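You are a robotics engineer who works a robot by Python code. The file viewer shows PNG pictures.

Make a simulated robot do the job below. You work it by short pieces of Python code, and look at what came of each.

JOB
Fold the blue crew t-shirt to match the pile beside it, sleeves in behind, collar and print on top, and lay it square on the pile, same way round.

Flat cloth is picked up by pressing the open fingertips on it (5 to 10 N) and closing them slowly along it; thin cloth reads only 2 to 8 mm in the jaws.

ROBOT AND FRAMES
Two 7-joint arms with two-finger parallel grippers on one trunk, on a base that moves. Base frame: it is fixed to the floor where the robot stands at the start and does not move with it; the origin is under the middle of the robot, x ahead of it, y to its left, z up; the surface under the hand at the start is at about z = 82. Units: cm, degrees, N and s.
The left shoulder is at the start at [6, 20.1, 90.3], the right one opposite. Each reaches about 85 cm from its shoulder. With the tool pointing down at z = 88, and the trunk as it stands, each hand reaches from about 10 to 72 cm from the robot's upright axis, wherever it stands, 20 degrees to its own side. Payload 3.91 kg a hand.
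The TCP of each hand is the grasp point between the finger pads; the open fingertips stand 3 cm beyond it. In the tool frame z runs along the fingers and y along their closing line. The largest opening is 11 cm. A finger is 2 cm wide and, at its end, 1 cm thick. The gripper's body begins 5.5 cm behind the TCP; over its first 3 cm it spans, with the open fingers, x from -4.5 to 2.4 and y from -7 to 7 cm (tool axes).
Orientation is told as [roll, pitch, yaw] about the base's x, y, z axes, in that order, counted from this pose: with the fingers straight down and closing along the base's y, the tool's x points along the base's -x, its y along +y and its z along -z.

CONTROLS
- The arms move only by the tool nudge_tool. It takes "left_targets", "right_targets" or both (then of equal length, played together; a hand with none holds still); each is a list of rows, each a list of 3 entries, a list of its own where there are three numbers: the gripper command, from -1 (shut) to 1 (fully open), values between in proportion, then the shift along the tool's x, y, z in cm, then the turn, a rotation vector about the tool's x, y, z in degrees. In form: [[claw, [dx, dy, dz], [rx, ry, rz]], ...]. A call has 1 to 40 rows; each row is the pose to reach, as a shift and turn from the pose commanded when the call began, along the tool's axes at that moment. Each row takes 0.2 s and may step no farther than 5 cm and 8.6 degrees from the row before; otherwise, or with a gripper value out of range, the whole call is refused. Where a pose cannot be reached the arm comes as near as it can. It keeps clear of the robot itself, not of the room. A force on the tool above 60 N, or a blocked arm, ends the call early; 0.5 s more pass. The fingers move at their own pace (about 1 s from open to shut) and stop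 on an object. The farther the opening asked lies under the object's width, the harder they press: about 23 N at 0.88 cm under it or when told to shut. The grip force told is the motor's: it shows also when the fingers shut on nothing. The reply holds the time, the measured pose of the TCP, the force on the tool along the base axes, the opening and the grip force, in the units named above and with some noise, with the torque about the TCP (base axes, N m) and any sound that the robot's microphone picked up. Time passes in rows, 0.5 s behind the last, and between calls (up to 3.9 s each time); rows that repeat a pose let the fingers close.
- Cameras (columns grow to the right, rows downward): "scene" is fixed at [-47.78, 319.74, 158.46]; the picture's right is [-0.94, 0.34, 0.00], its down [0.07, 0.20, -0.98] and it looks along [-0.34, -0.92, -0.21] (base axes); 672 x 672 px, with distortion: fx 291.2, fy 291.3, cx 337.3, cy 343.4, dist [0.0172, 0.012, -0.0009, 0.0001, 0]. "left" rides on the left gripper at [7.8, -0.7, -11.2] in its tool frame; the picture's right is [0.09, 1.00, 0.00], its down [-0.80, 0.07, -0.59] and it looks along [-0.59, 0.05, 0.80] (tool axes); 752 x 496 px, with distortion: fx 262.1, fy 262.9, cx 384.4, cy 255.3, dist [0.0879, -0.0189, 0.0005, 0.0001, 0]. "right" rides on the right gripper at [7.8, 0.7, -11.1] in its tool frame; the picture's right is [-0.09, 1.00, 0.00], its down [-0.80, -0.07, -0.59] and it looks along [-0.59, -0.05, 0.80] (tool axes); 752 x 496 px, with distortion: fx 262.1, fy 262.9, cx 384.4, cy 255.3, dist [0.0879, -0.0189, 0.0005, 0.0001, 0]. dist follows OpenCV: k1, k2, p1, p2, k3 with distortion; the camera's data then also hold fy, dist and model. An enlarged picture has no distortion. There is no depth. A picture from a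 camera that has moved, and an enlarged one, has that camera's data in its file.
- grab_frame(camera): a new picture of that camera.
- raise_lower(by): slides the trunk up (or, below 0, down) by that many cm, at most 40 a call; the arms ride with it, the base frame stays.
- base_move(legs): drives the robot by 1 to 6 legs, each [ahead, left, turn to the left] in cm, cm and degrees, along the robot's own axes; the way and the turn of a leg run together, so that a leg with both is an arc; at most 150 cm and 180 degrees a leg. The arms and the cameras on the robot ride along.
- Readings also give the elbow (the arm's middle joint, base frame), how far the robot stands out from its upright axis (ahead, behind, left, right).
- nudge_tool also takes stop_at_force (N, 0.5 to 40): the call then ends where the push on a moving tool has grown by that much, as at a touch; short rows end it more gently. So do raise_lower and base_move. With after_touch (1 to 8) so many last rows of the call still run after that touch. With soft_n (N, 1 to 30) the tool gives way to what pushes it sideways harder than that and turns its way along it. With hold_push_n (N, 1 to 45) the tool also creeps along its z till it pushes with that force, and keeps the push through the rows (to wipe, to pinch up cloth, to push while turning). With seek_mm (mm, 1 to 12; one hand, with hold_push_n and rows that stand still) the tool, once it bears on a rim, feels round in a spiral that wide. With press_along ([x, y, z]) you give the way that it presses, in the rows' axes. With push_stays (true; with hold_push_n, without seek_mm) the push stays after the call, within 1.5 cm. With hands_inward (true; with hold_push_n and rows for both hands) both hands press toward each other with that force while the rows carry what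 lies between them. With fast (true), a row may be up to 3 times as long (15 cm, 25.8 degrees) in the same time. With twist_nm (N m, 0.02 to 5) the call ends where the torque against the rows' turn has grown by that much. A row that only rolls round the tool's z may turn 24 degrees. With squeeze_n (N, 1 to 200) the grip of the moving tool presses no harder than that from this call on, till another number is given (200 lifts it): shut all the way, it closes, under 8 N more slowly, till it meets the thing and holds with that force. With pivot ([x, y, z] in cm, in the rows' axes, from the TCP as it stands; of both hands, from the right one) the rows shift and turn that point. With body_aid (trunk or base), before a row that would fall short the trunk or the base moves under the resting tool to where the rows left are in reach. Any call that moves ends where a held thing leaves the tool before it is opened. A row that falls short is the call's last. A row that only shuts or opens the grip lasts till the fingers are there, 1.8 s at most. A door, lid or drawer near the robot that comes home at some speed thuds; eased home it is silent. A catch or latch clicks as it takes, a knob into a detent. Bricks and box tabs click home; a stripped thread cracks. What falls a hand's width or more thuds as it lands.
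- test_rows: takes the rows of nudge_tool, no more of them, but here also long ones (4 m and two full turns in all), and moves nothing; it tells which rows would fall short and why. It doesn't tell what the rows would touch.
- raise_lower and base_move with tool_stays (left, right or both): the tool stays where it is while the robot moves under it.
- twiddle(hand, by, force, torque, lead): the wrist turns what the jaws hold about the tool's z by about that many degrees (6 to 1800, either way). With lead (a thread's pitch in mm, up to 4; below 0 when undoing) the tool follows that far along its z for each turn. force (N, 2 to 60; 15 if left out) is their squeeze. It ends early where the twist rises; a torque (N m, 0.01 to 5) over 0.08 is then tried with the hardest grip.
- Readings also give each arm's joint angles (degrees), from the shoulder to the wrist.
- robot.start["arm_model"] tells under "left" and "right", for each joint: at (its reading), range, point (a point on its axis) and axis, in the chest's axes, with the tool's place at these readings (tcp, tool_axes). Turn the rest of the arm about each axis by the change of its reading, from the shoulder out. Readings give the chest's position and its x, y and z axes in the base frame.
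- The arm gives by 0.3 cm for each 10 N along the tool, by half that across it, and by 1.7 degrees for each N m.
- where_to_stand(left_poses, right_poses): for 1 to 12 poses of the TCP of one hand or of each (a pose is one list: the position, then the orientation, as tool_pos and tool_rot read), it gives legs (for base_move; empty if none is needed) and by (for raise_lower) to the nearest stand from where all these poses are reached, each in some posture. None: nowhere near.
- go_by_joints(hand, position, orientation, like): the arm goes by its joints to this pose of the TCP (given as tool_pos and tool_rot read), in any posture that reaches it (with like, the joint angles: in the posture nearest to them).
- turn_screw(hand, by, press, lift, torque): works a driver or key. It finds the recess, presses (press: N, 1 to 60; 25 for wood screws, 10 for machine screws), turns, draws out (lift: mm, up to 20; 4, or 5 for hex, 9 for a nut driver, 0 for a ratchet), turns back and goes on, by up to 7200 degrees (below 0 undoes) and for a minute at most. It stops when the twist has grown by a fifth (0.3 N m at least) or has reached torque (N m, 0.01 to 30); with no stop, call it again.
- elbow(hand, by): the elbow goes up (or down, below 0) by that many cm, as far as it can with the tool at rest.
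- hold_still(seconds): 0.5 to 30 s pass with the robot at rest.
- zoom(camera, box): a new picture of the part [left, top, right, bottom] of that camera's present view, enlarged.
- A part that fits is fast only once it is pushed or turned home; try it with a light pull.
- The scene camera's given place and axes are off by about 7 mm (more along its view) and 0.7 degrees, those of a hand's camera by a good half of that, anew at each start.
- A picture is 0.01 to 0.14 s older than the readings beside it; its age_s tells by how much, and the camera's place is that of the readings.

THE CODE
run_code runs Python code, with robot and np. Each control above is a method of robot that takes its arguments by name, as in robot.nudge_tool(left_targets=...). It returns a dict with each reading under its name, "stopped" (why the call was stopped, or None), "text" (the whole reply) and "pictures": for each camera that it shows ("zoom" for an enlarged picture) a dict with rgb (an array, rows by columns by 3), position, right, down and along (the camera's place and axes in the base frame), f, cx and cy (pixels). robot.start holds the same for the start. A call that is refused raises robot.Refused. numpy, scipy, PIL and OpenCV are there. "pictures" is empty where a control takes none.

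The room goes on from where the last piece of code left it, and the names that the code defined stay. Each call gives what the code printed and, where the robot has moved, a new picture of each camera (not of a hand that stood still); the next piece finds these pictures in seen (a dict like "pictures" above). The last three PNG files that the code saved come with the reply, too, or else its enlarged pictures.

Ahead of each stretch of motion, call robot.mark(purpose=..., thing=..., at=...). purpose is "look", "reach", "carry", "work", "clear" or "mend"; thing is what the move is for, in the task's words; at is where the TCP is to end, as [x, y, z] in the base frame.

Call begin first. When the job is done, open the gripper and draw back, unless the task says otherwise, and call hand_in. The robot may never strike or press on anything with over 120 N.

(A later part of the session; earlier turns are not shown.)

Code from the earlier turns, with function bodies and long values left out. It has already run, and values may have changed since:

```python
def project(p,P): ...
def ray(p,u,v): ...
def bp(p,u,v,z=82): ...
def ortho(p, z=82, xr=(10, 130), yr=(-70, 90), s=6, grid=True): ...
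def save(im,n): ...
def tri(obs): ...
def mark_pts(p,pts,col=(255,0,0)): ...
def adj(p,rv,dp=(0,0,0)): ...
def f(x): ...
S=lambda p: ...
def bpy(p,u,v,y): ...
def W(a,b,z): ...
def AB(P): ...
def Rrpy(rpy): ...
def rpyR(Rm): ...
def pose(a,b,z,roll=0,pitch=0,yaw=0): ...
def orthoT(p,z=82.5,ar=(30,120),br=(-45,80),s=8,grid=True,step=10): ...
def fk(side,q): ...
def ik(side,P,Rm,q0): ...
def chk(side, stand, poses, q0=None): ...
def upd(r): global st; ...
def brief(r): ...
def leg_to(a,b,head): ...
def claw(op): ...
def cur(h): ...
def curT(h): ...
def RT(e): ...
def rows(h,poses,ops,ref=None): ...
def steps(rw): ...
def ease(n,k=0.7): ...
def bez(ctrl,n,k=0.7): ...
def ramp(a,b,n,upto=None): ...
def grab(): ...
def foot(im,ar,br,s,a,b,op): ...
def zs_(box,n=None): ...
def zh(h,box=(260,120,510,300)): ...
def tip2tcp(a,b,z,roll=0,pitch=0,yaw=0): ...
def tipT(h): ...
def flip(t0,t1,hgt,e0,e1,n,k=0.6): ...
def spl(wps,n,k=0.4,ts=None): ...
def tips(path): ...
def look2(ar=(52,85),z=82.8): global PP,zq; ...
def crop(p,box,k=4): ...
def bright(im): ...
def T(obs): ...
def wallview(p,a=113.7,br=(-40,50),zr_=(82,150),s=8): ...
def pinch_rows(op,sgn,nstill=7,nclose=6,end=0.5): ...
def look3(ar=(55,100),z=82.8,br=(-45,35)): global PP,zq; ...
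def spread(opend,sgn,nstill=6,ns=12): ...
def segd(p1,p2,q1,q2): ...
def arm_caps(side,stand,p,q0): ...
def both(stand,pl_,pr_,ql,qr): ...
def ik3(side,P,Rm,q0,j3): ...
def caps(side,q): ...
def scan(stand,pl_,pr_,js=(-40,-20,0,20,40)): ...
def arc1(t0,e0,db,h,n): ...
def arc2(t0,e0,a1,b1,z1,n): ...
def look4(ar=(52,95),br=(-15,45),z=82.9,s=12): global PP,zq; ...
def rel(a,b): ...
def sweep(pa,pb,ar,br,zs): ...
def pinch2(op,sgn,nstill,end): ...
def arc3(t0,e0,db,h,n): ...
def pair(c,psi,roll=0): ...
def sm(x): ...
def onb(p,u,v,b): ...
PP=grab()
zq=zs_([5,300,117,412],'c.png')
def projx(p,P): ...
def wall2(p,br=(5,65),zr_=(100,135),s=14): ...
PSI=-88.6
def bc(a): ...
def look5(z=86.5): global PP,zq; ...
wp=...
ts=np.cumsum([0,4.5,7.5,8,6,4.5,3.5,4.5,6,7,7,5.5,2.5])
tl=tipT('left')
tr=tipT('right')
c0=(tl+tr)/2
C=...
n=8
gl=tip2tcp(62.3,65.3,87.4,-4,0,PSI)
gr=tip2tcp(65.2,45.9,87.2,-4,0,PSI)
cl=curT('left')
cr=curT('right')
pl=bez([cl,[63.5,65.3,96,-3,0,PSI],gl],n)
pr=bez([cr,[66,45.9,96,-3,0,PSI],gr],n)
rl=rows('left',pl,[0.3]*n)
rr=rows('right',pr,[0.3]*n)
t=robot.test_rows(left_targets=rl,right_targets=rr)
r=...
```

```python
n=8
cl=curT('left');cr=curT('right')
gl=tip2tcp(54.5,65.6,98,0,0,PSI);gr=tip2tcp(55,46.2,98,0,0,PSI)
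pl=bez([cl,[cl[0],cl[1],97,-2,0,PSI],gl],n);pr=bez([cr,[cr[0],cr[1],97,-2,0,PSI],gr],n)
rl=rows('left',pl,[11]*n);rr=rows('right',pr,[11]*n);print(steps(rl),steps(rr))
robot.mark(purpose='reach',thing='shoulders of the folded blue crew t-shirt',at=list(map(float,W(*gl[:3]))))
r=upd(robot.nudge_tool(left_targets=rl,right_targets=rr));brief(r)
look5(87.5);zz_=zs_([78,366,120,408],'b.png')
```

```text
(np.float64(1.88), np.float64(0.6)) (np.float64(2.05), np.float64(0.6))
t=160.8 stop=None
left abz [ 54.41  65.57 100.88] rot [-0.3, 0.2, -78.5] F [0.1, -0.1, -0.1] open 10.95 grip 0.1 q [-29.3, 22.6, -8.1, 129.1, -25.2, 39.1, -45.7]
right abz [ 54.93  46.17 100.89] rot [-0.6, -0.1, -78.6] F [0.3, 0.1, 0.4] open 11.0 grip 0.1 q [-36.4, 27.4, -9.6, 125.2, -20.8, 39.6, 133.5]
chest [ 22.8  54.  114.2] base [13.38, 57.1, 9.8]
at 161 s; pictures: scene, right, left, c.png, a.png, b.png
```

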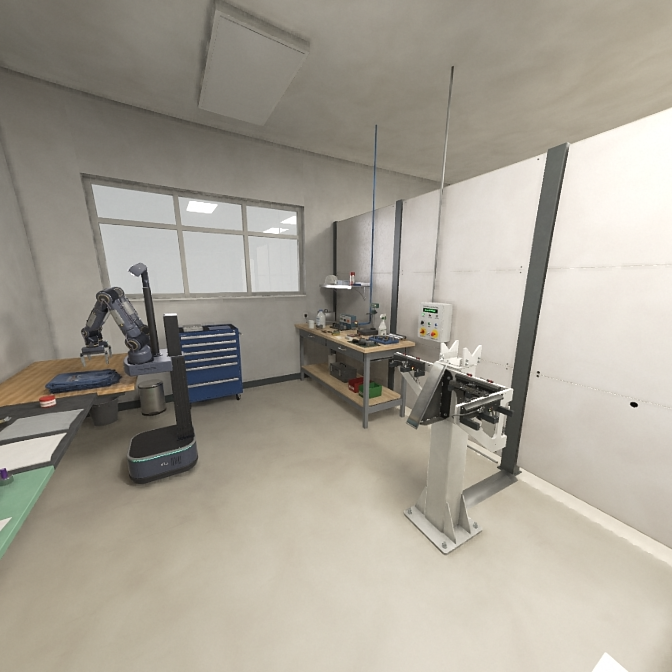

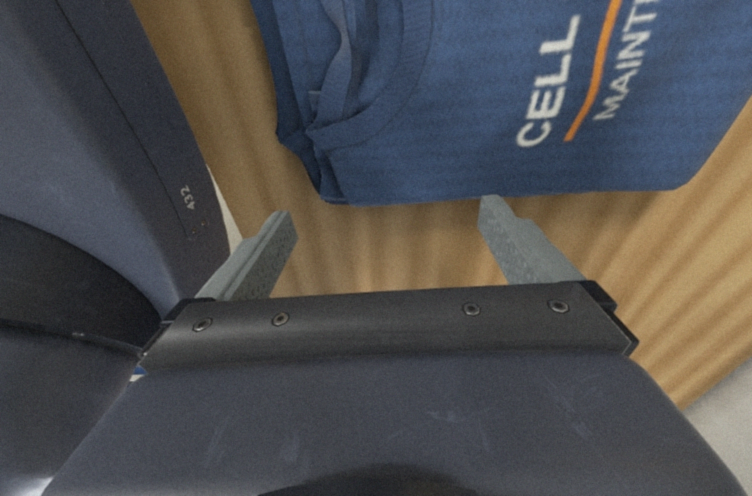

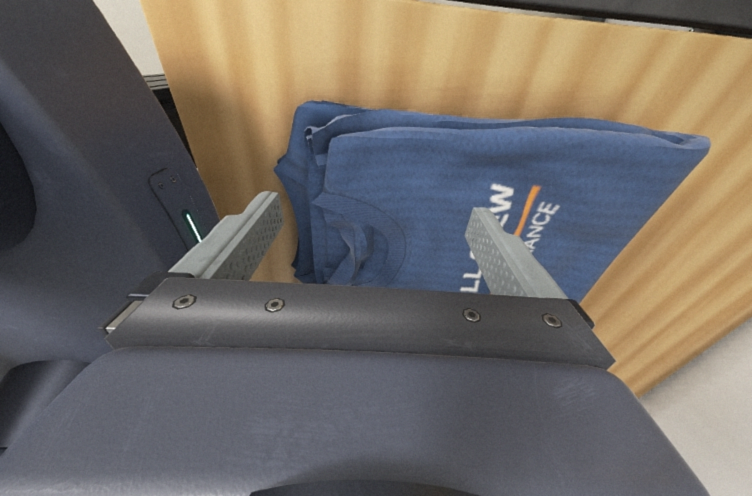

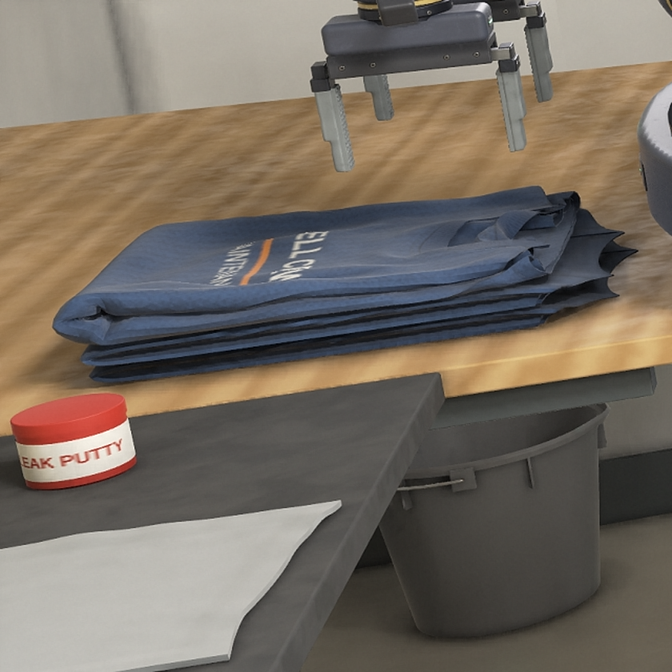

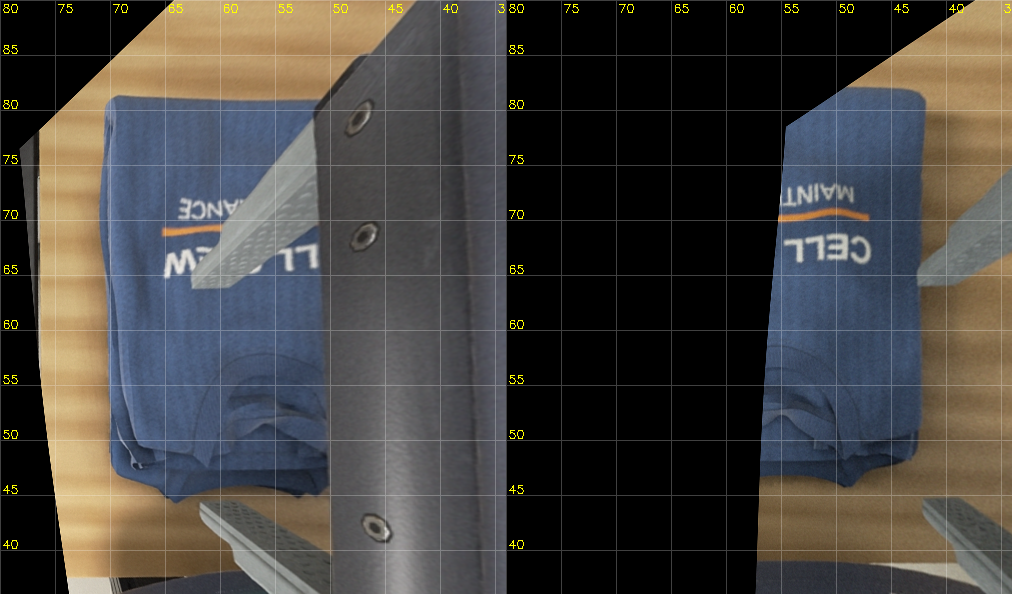

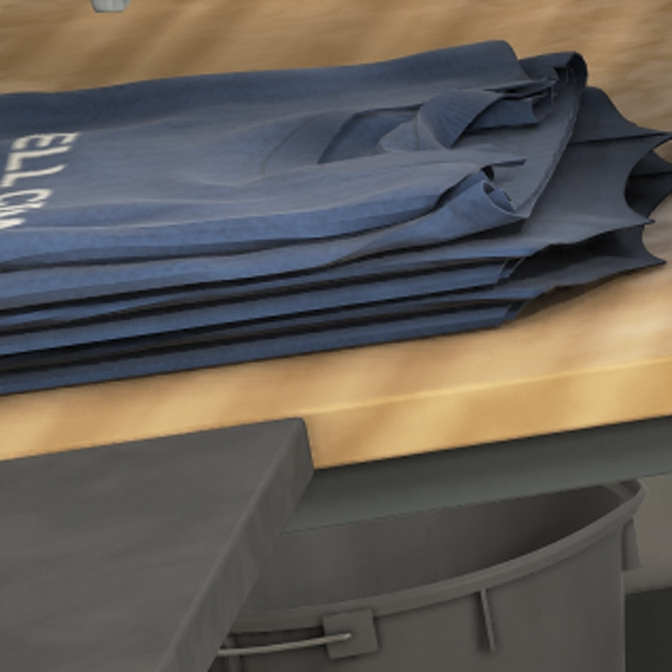

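```python
print('R shoulder',T([(PP['right'],345,203),(zz_,505,42)]),'L neck',T([(PP['left'],311,201),(zz_,525,161)]))
n=8
cl=curT('left');cr=curT('right')
gl=tip2tcp(53.0,65.4,87.5,0,0,PSI);gr=tip2tcp(53.9,45.5,87.5,0,0,PSI)
pl=list(bez([cl,[53,65.4,95,0,0,PSI],gl],n));pr=list(bez([cr,[53.9,45.5,95,0,0,PSI],gr],n))
ops=[4.5]*n
ua=np.array([np.cos(np.radians(1.4)),np.sin(np.radians(1.4)),0,0,0,0])
oo=[4.5,4.5,3.9,3.3,2.7,2.1,1.5,0,0,0];real=[4.5,4.5,4.5,3.9,3.3,2.7,2.1,1.5,0.7,0.7]
for o,q in zip(oo,real):
    pl.append(np.array(gl)+ua*(4.5-q)/2);pr.append(np.array(gr)+ua*(4.5-q)/2);ops.append(o)
rl=rows('left',pl,ops);rr=rows('right',pr,ops);print(steps(rl),steps(rr))
t=robot.test_rows(left_targets=rl,right_targets=rr);print(t['text'])
if 'every row' in t['text']:
    robot.mark(purpose='reach',thing='shoulders of the folded blue crew t-shirt',at=list(map(float,W(*pl[-1][:3]))))
    r=upd(robot.nudge_tool(left_targets=rl,right_targets=rr));brief(r)
    PP=grab()
    save(np.vstack([bright(zh('left',(230,90,530,288))['rgb']),bright(zh('right',(230,90,530,288))['rgb'])]),'a.png');zz_=zs_([78,366,120,408],'b.png')
```

```text
R shoulder (array([50.76, 43.01, 88.32]), array([0.03, 0.03])) L neck (array([47.72, 61.32, 87.3 ]), array([0.29, 0.29]))
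(np.float64(1.74), np.float64(0.1)) (np.float64(1.74), np.float64(0.1))
every row is in reach
t=164.8 stop=None
left abz [54.88 65.45 90.54] rot [-0.1, -0.4, -78.5] F [-1.1, -0.6, 1.2] open 0.62 grip 3.0 q [-27.8, 43.4, -14.7, 130.0, -34.1, 15.8, -38.5]
right abz [55.86 45.59 90.49] rot [0.1, 0.0, -78.6] F [0.2, 0.1, 0.5] open 0.0 grip 12.3 q [-32.6, 46.5, -14.1, 125.9, -28.0, 18.1, 137.9]
chest [ 22.8  54.  114.3] base [13.38, 57.1, 9.8]
at 165 s; pictures: scene, right, left, a.png, b.png
```

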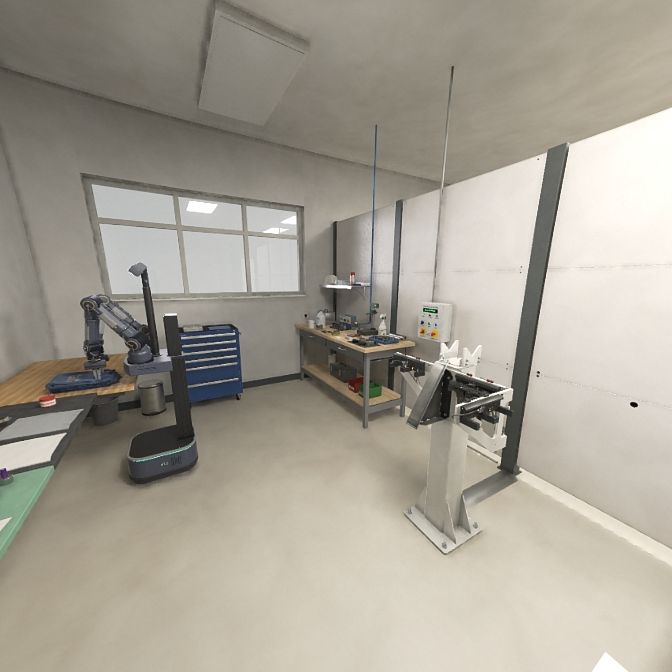

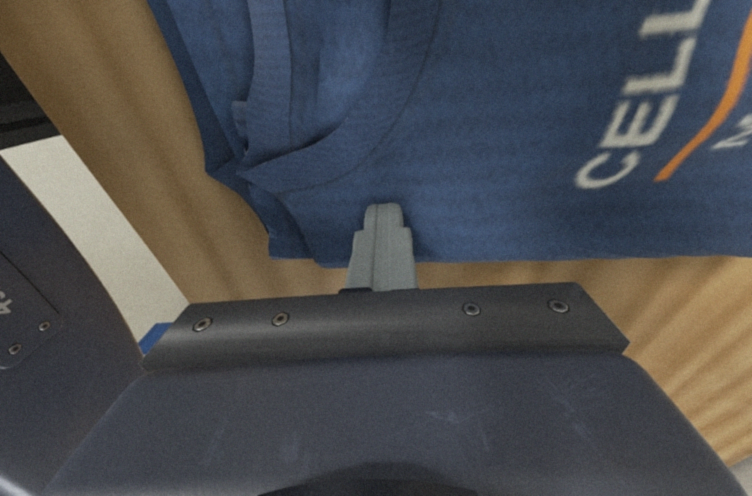

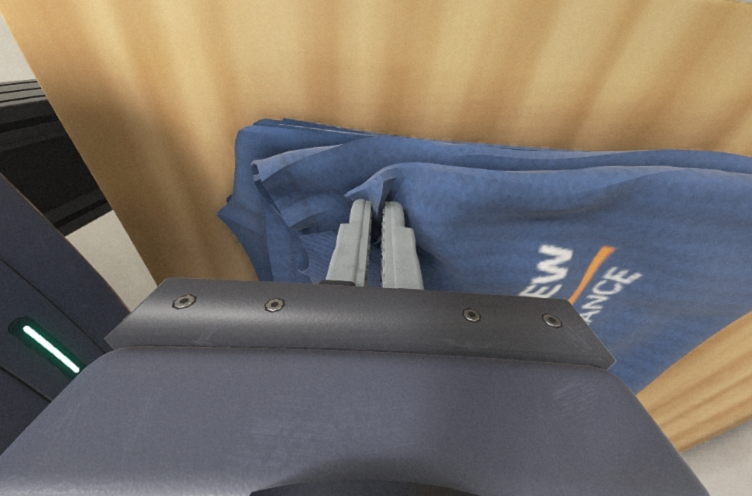

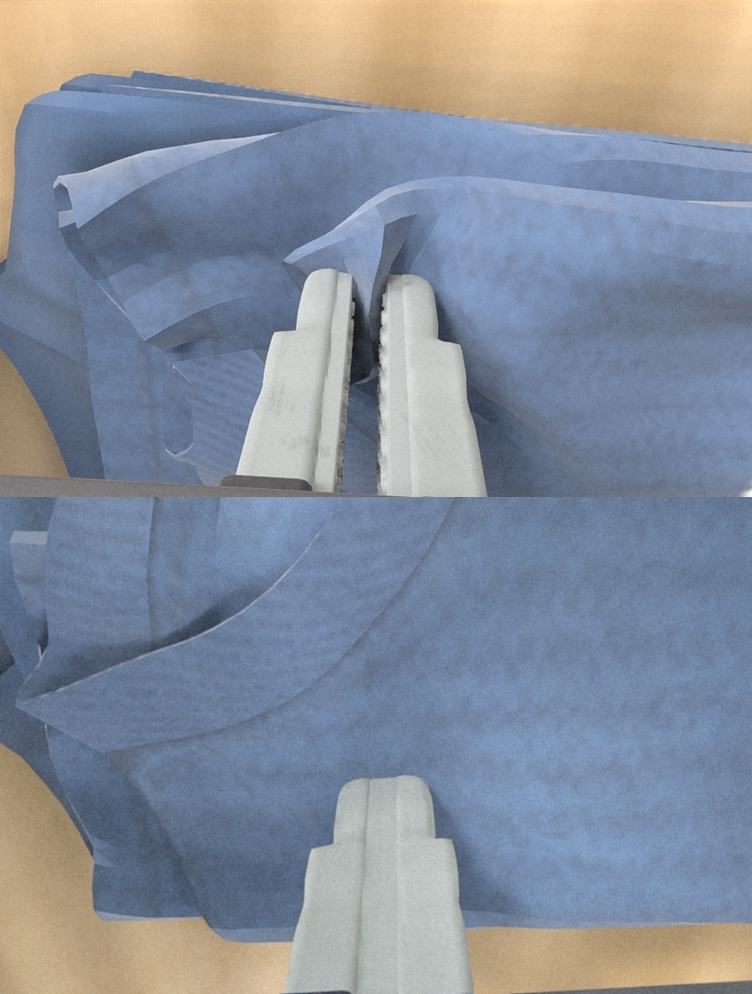

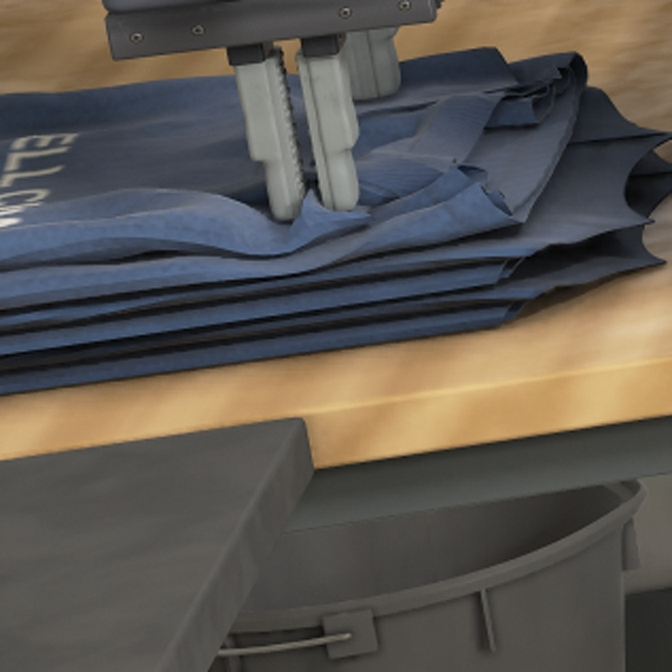

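```python
gr=np.array(tip2tcp(53.6,45.3,87.1,0,0,PSI));cr=curT('right')
up=np.array([0,0,1.,0,0,0])
pr=[cr+up*0.7,0.5*(cr+gr)+up*1.4,gr+up*1.5,gr+up*1.4,gr+up*0.7,gr+up*0.15];ops=[0,4.5,4.5,4.5,4.5,4.5]
for o,q in zip(oo,real): pr.append(gr+ua*(4.5-q)/2);ops.append(o)
rr=rows('right',pr,ops);print(steps(rr))
robot.mark(purpose='mend',thing='right shoulder of the folded blue crew t-shirt',at=list(map(float,W(*pr[-1][:3]))))
r=upd(robot.nudge_tool(right_targets=rr));brief(r)
save(bright(zh('right',(200,90,530,300))['rgb']),'a.png');zz_=zs_([78,366,120,408],'b.png')
```

```text
(np.float64(1.24), np.float64(0.0))
t=168.9 stop=None
left abz [54.83 65.47 90.55] rot [-0.1, -0.4, -78.5] F [-0.7, -0.4, 1.2] open 0.62 grip 3.5 q [-27.8, 43.4, -14.7, 130.0, -34.1, 15.8, -38.5]
right abz [55.5  45.29 90.14] rot [-0.2, 0.2, -78.6] F [-1.1, 0.3, 1.9] open 0.43 grip 22.9 q [-32.4, 46.9, -14.7, 126.5, -27.3, 17.0, 136.8]
chest [ 22.8  54.  114.3] base [13.38, 57.1, 9.8]
at 169 s; pictures: scene, right, a.png, b.png
```

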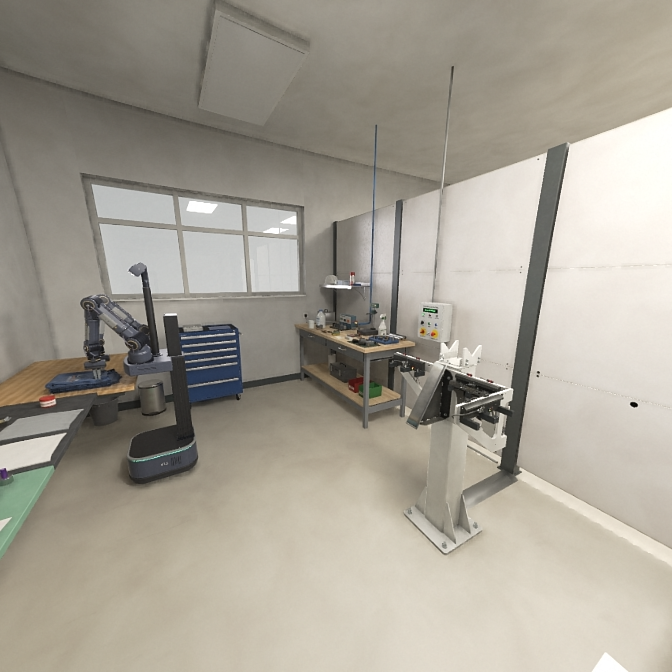

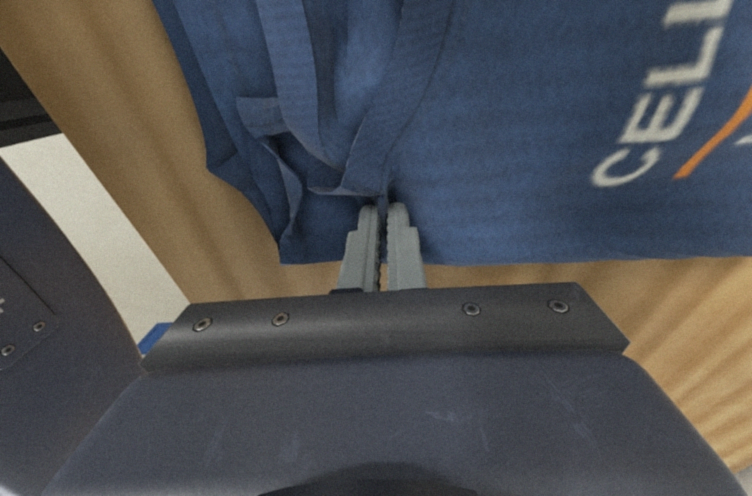

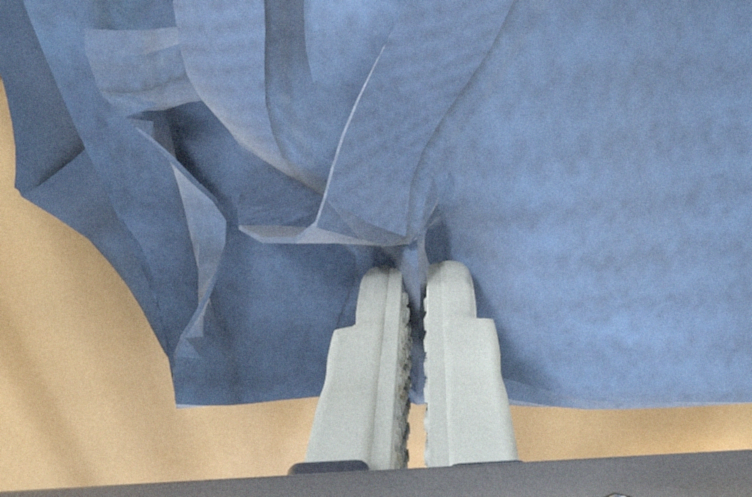

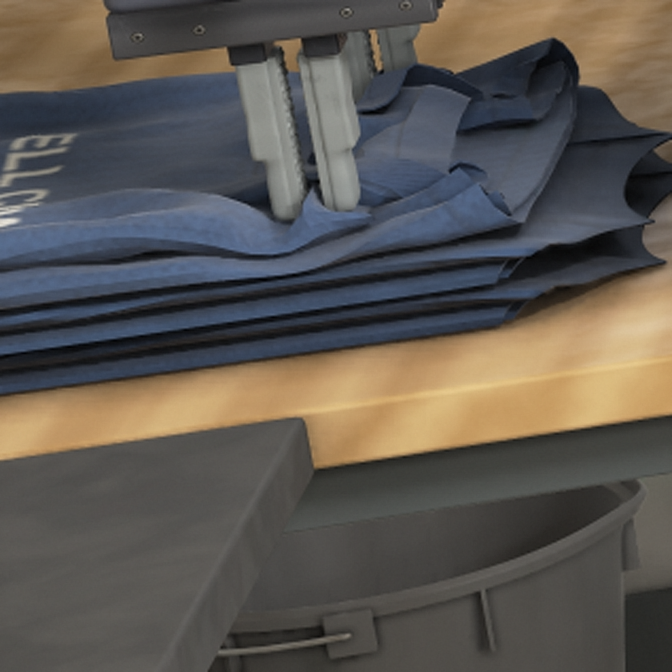

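```python
n=11
tl=tipT('left');tr=tipT('right')
def pull(t0,e0,a1,b1,z1):
    return tips(bez([[*t0,*e0],[t0[0]-0.3,t0[1]+0.3*(b1-t0[1]),t0[2]+2.8,0,0,PSI],[a1,b1,z1+2.2,0,0,PSI],[a1,b1,z1,0,0,PSI]],n,k=0.5))
pl=pull(tl,curT('left')[3:],51.0,66.7,88.0);pr=pull(tr,curT('right')[3:],51.2,45.1,87.8)
rl=rows('left',pl,[0]*n);rr=rows('right',pr,[0]*n);print(steps(rl),steps(rr))
t=robot.test_rows(left_targets=rl,right_targets=rr);print(t['text'])
if 'every row' in t['text']:
    robot.mark(purpose='work',thing='pull the collar of the blue crew t-shirt level with the pile',at=list(map(float,W(*pl[-1][:3]))))
    r=upd(robot.nudge_tool(left_targets=rl,right_targets=rr));brief(r)
    look5(87.8);zz_=zs_([78,366,120,408],'b.png')
```

```text
(np.float64(0.69), np.float64(0.1)) (np.float64(0.72), np.float64(0.1))
every row is in reach
t=171.5 stop=None
left abz [51.07 66.65 90.99] rot [0.2, 0.1, -78.5] F [0.3, -0.3, 0.2] open 0.57 grip 3.0 q [-33.4, 41.7, -20.0, 137.7, -36.5, 10.2, -34.5]
right abz [51.2  45.1  90.77] rot [0.2, 0.0, -78.5] F [0.8, 0.5, 0.4] open 0.43 grip 23.2 q [-40.1, 45.5, -18.4, 134.6, -26.5, 11.4, 140.7]
chest [ 22.8  54.  114.3] base [13.38, 57.1, 9.8]
at 172 s; pictures: scene, right, left, c.png, a.png, b.png
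```

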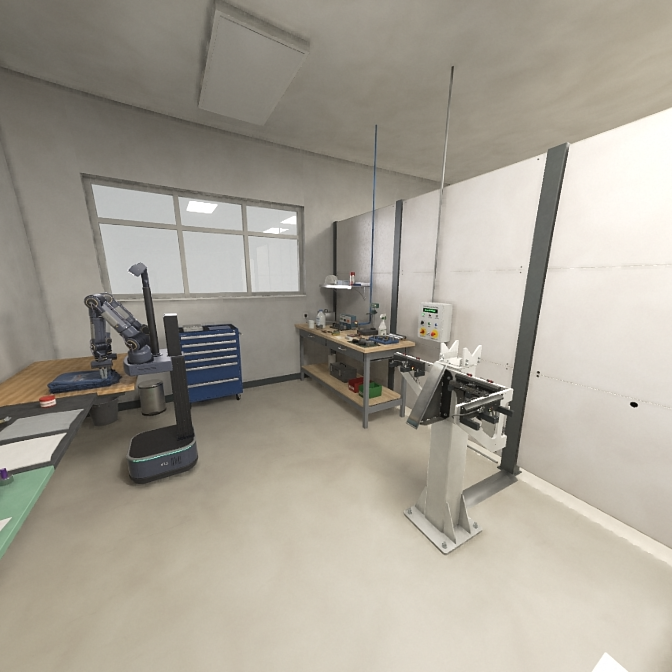

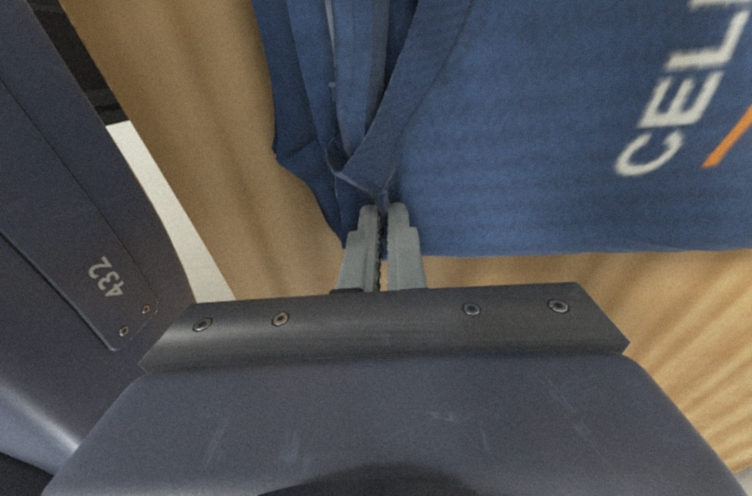

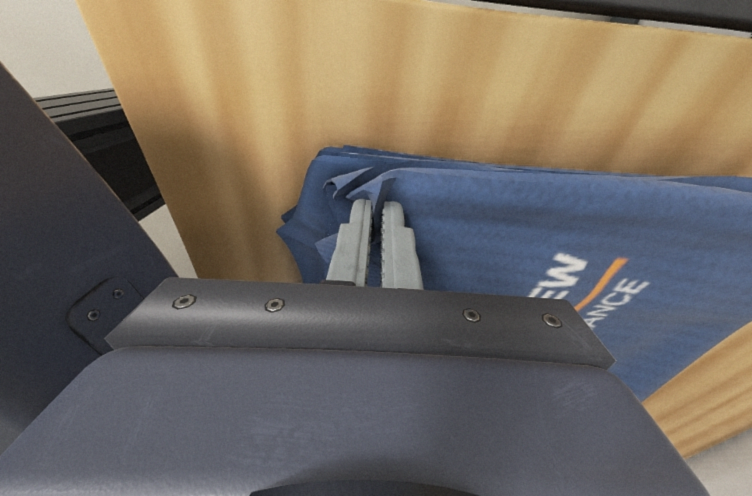

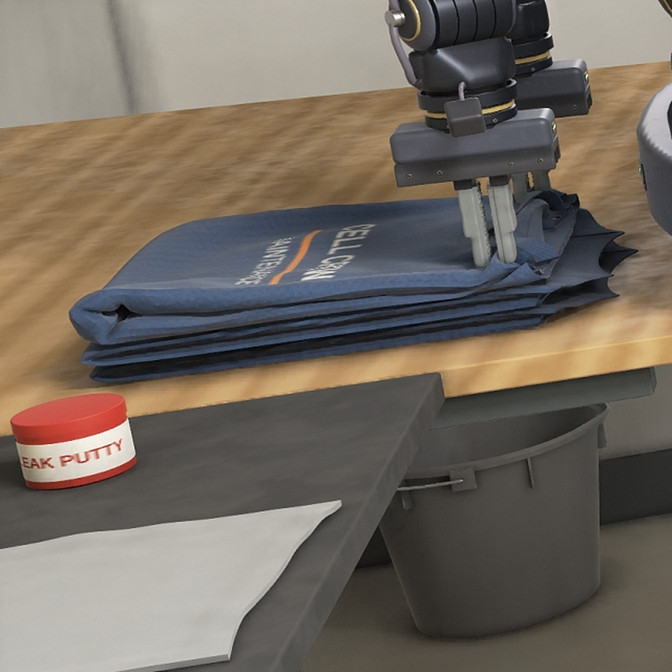

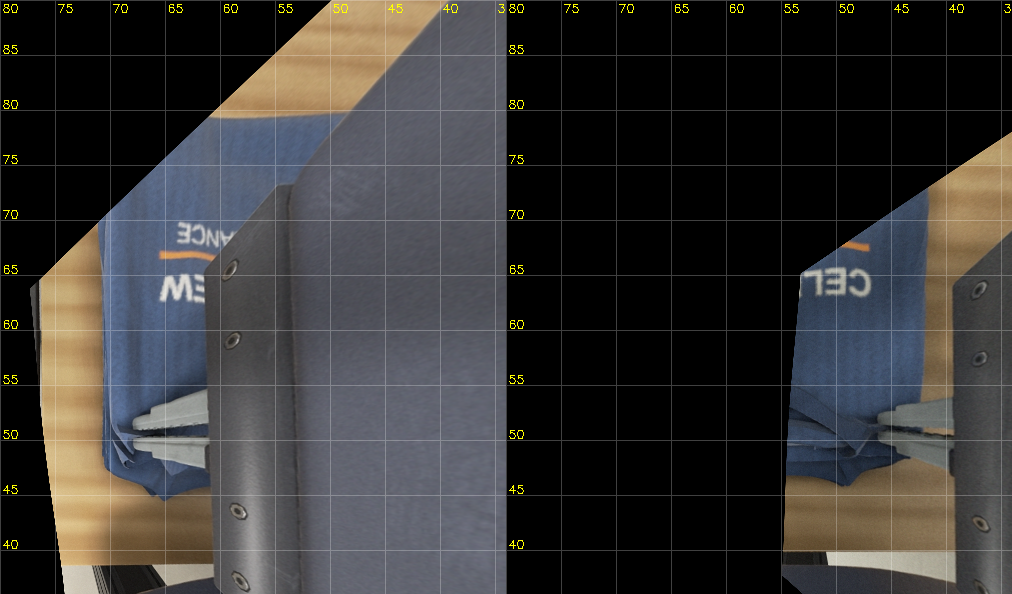

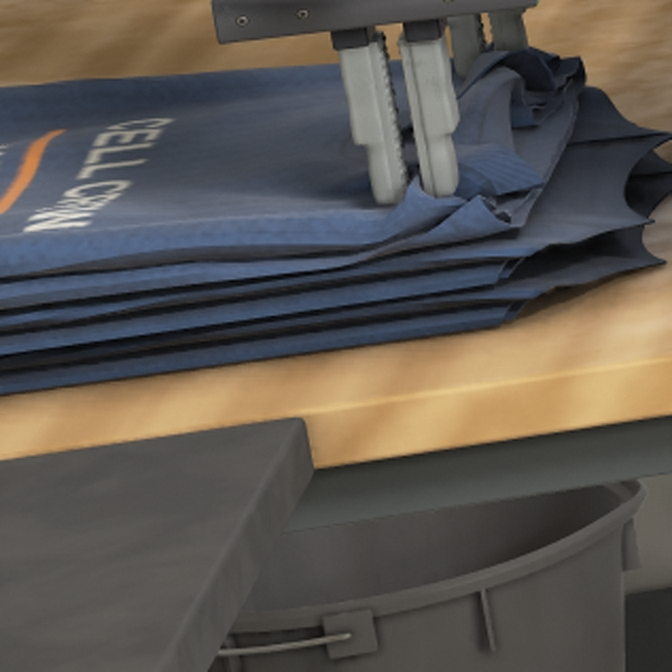

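```python
gl=np.array(tip2tcp(49.9,66.6,87.3,0,0,PSI));gr=np.array(tip2tcp(50.0,45.1,87.15,0,0,PSI))
def relsp(h,g):
    c=curT(h);P=list(bez([c,np.r_[g[:2],c[2]+0.3,g[3:]],g],5));O=[0]*5
    o_=[1.4,2.1,2.8,3.5,4.2,4.9,5.2,5.2];re=[0.5]+o_[:-1]
    for o,q in zip(o_,re): P.append(g-ua*(q-0.5)/2);O.append(o)
    e=P[-1]
    for da,dz in((0,0.6),(0,2.2),(0.8,4.8),(2.8,7.8),(5.8,10.3),(8.8,12),(10.5,12.6)): P.append(e+ua*da+up*dz);O.append(5.2)
    return P,O
pl,ol=relsp('left',gl);pr,orr=relsp('right',gr)
rl=rows('left',pl,ol);rr=rows('right',pr,orr);print(steps(rl),steps(rr))
t=robot.test_rows(left_targets=rl,right_targets=rr);print(t['text'])
if 'every row' in t['text']:
    robot.mark(purpose='clear',thing='shoulders of the folded blue crew t-shirt',at=list(map(float,W(*pl[-1][:3]))))
    r=upd(robot.nudge_tool(left_targets=rl,right_targets=rr));brief(r)
    look5(87.5);zz_=zs_([78,366,120,408],'b.png')
```

```text
(np.float64(3.91), np.float64(0.1)) (np.float64(3.91), np.float64(0.1))
every row is in reach
t=180.9 stop=None
left abz [ 58.03  66.79 102.91] rot [-0.3, 0.1, -78.8] F [-0.2, -0.2, 0.0] open 5.18 grip 0.0 q [-26.3, 22.1, -8.6, 122.0, -22.7, 45.1, -53.3]
right abz [ 58.13  45.31 102.81] rot [-0.1, 0.0, -78.5] F [0.2, 0.3, 0.3] open 5.22 grip 0.1 q [-34.1, 26.5, -10.4, 119.4, -19.5, 44.7, 128.0]
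chest [ 22.8  54.  114.2] base [13.38, 57.1, 9.8]
at 181 s; pictures: scene, right, left, c.png, a.png, b.png
```

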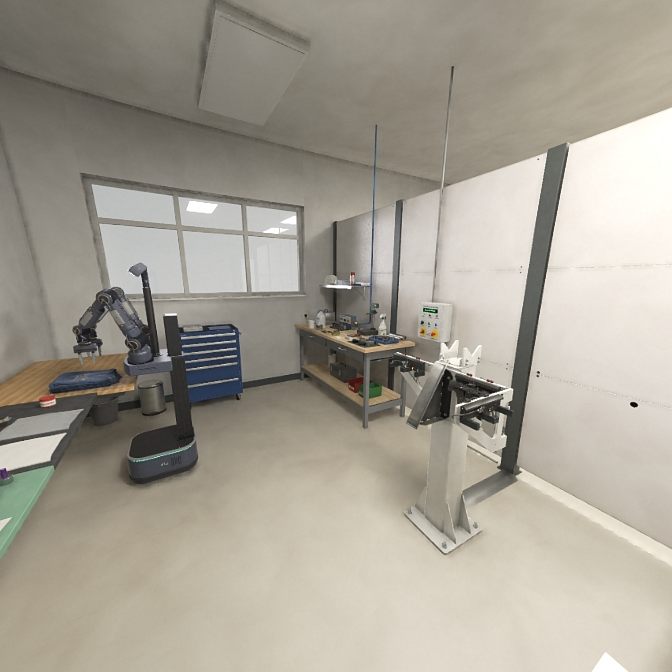

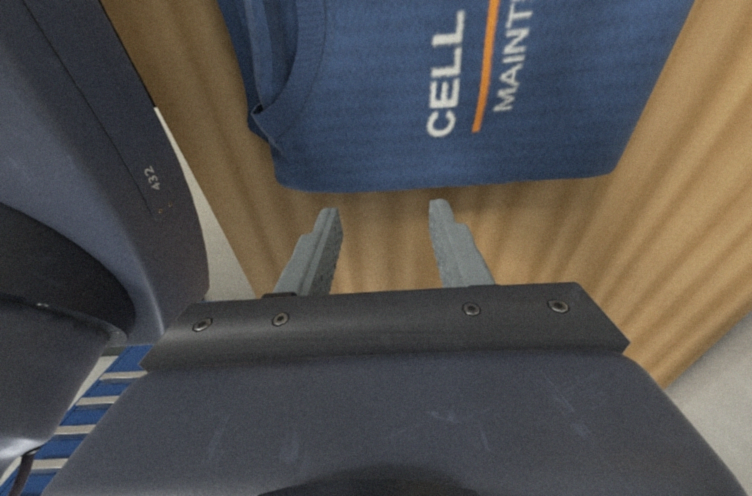

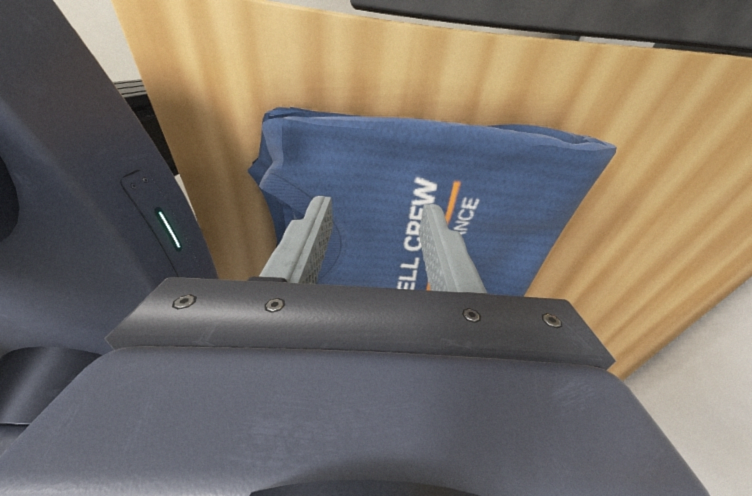

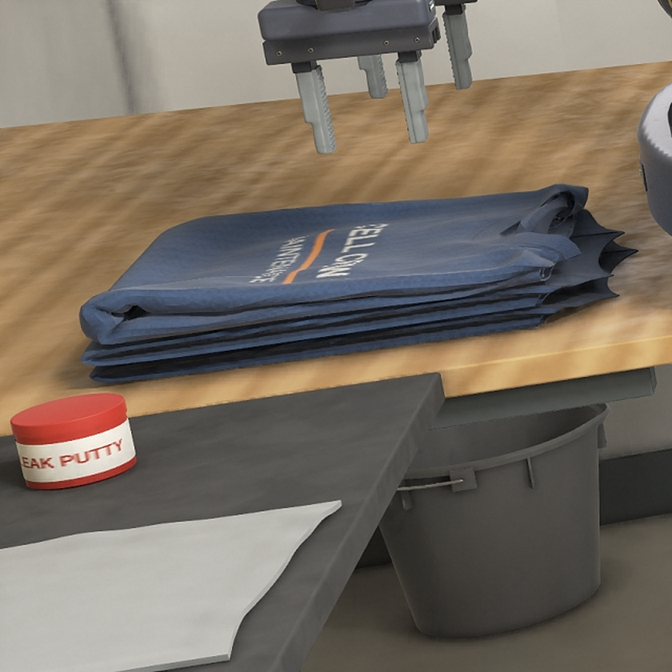

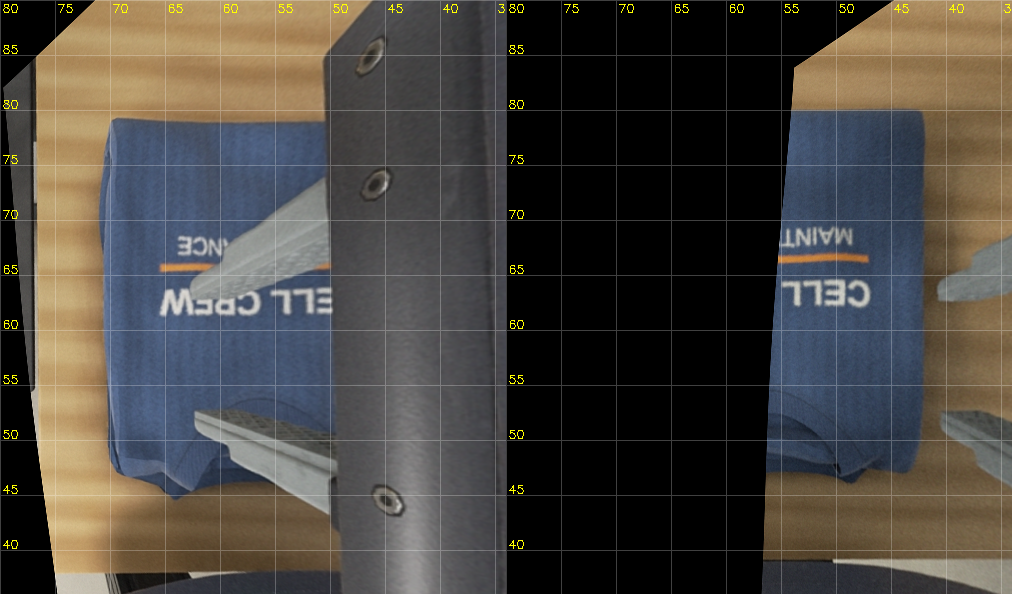

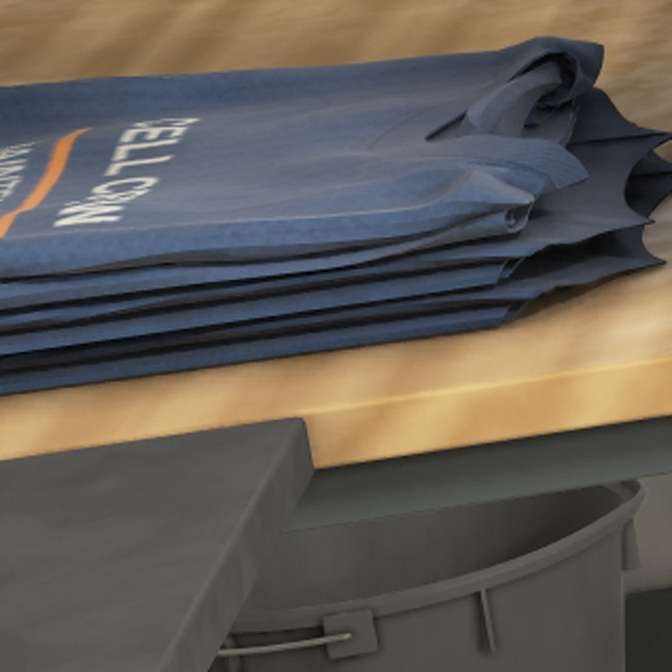

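```python
zA=zh('left',(200,80,400,290));zB=zh('right',(180,0,400,220))
save(np.hstack([bright(zA['rgb']),bright(zB['rgb'])]),'a.png')
zC=zs_([96,368,120,392],'b.png')
zD=zs_([44,366,84,406],'c.png')
print('crease corner top',onb(zq,105,292,69),'outer',onb(zq,79,312,69.8),'left side mid',onb(zq,300,286,69.3),'right side',onb(zq,400,203,43.5),'right shoulder',onb(zq,558,184,45),'right crease',onb(zq,200,217,44))
```

```text
crease corner top [76.8 69.  90.1] outer [78.4 69.8 88.8] left side mid [64.3 69.3 88.5] right side [61.5 43.5 88.4] right shoulder [49.  45.  88.8] right crease [76.  44.  89.4]
at 181 s; pictures: a.png, b.png, c.png
```

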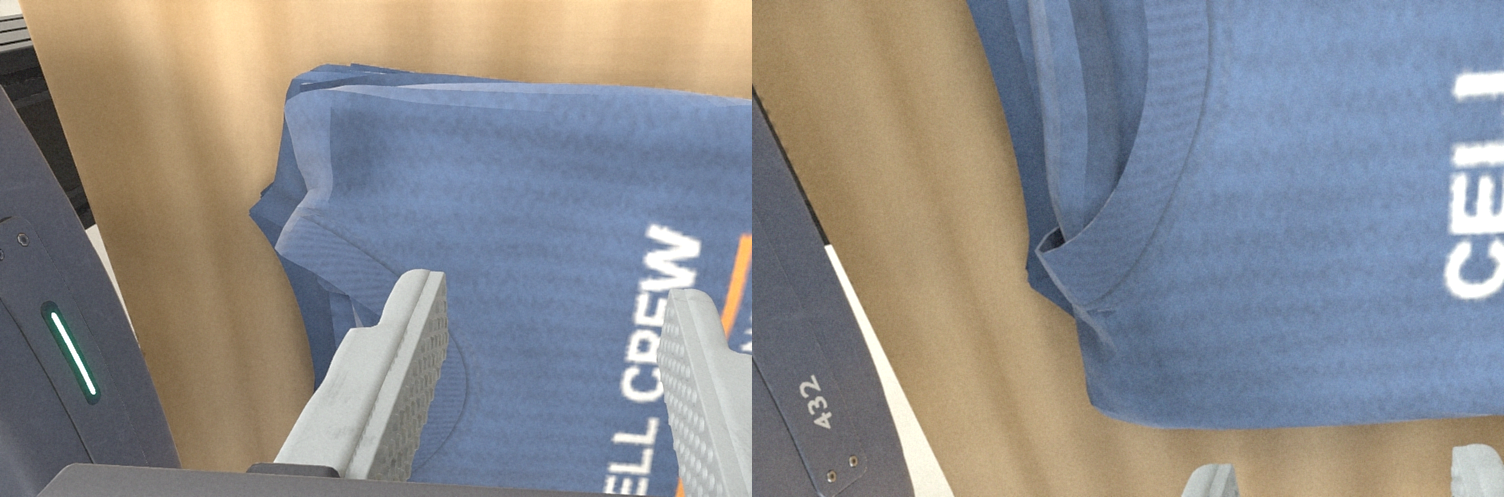

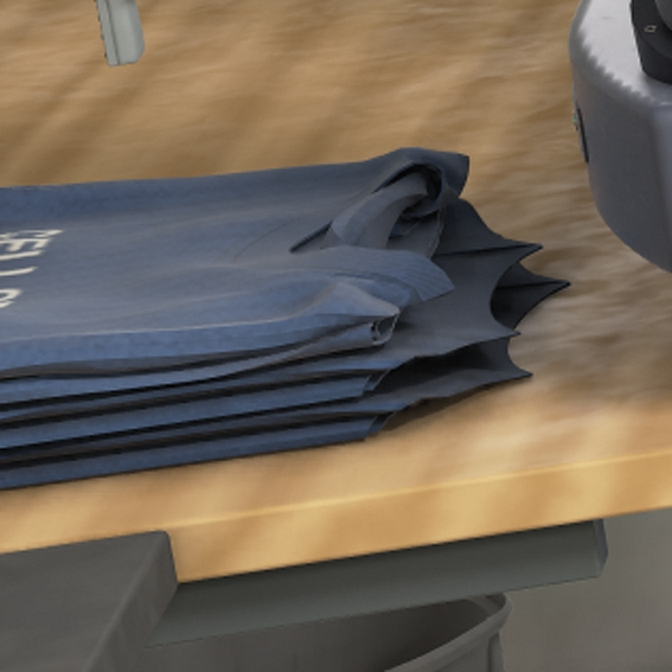

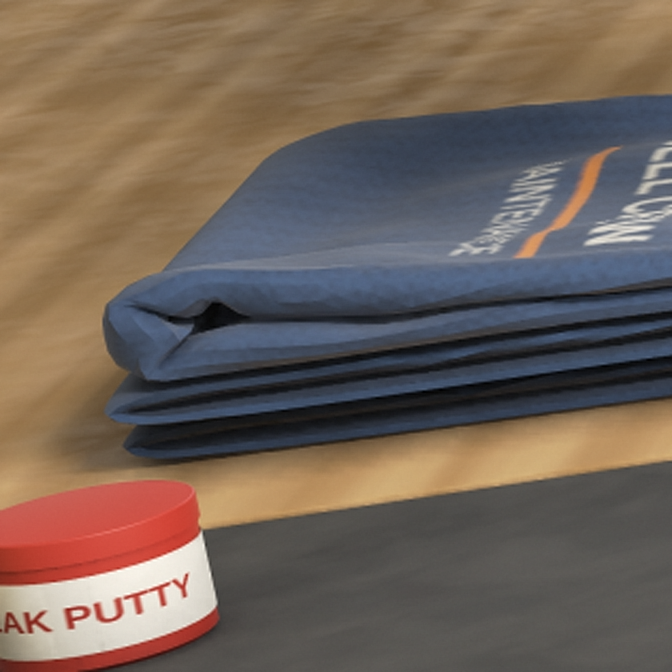

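```python
n=10
cl=curT('left');cr=curT('right')
gl=tip2tcp(73.8,67.2,87.9,0,0,PSI);gr=tip2tcp(74.2,45.2,87.7,0,0,PSI)
pl=bez([cl,[73.8,67.2,101,0,0,PSI],gl],n);pr=bez([cr,[74.2,45.2,101,0,0,PSI],gr],n)
rl=rows('left',pl,[4]*n);rr=rows('right',pr,[4]*n);print(steps(rl),steps(rr))
robot.mark(purpose='work',thing='press the bottom fold of the blue crew t-shirt flat',at=list(map(float,W(73.8,67.2,90))))
r=upd(robot.nudge_tool(left_targets=rl,right_targets=rr));brief(r)
still=[[claw(4),[0,0,0],[0,0,0]]]*6
r=upd(robot.nudge_tool(left_targets=still,right_targets=still,hold_push_n=7));brief(r)
n=13
cl=curT('left');cr=curT('right')
gl=[62,70,116,0,0,PSI];gr=[62,46,116,0,0,PSI]
pl=bez([cl,[cl[0],cl[1],104,0,0,PSI],gl],n,k=0.85);pr=bez([cr,[cr[0],cr[1],104,0,0,PSI],gr],n,k=0.85)
ops=[4]*4+[11]*(n-4)
rl=rows('left',pl,ops);rr=rows('right',pr,ops);print(steps(rl),steps(rr))
robot.mark(purpose='clear',thing='folded blue crew t-shirt on the pile',at=list(map(float,W(*gl[:3]))))
r=upd(robot.nudge_tool(left_targets=rl,right_targets=rr));brief(r)
look5(87.8)
zF=zh('left',(190,50,560,294));save(bright(zF['rgb']),'b.png')
```

```text
(np.float64(2.92), np.float64(0.1)) (np.float64(2.97), np.float64(0.0))
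t=183.4 stop=None
left abz [73.86 67.27 90.96] rot [0.0, -0.1, -78.6] F [0.0, -0.3, 1.3] open 3.98 grip 0.2 q [-13.2, 53.2, -9.1, 91.2, -19.7, 40.1, -65.4]
right abz [74.25 45.16 90.74] rot [0.3, 0.1, -78.9] F [-0.1, 0.0, 0.8] open 4.02 grip 0.1 q [-18.7, 56.7, -9.7, 88.1, -17.5, 41.0, 115.6]
chest [ 22.9  54.  114.2] base [13.38, 57.1, 9.8]
t=185.1 stop=None
left abz [73.88 67.19 90.24] rot [0.1, 0.0, -78.5] F [-0.3, 0.2, 2.8] open 3.98 grip 0.2 q [-13.0, 54.2, -9.2, 91.0, -19.8, 39.3, -65.2]
right abz [74.23 45.17 90.07] rot [0.3, 0.1, -78.9] F [0.4, 0.0, 4.3] open 4.0 grip 0.0 q [-18.5, 57.6, -9.9, 88.0, -17.5, 40.3, 115.6]
chest [ 22.9  54.  114.2] base [13.38, 57.1, 9.8]
(np.float64(3.21), np.float64(0.0)) (np.float64(3.23), np.float64(0.1))
t=188.2 stop=None
left abz [ 61.97  69.97 115.93] rot [0.1, 0.0, -78.5] F [0.1, 0.2, -0.4] open 11.0 grip 0.1 q [-23.5, 11.9, -5.1, 104.0, -19.0, 71.6, -62.7]
right abz [ 62.02  46.06 115.9 ] rot [-0.1, 0.1, -78.4] F [0.1, 0.1, 0.3] open 11.0 grip 0.0 q [-37.0, 19.4, -8.9, 100.0, -15.4, 71.3, 123.0]
chest [ 22.8  54.  114.2] base [13.38, 57.1, 9.8]
at 188 s; pictures: scene, right, left, c.png, a.png, b.png
```

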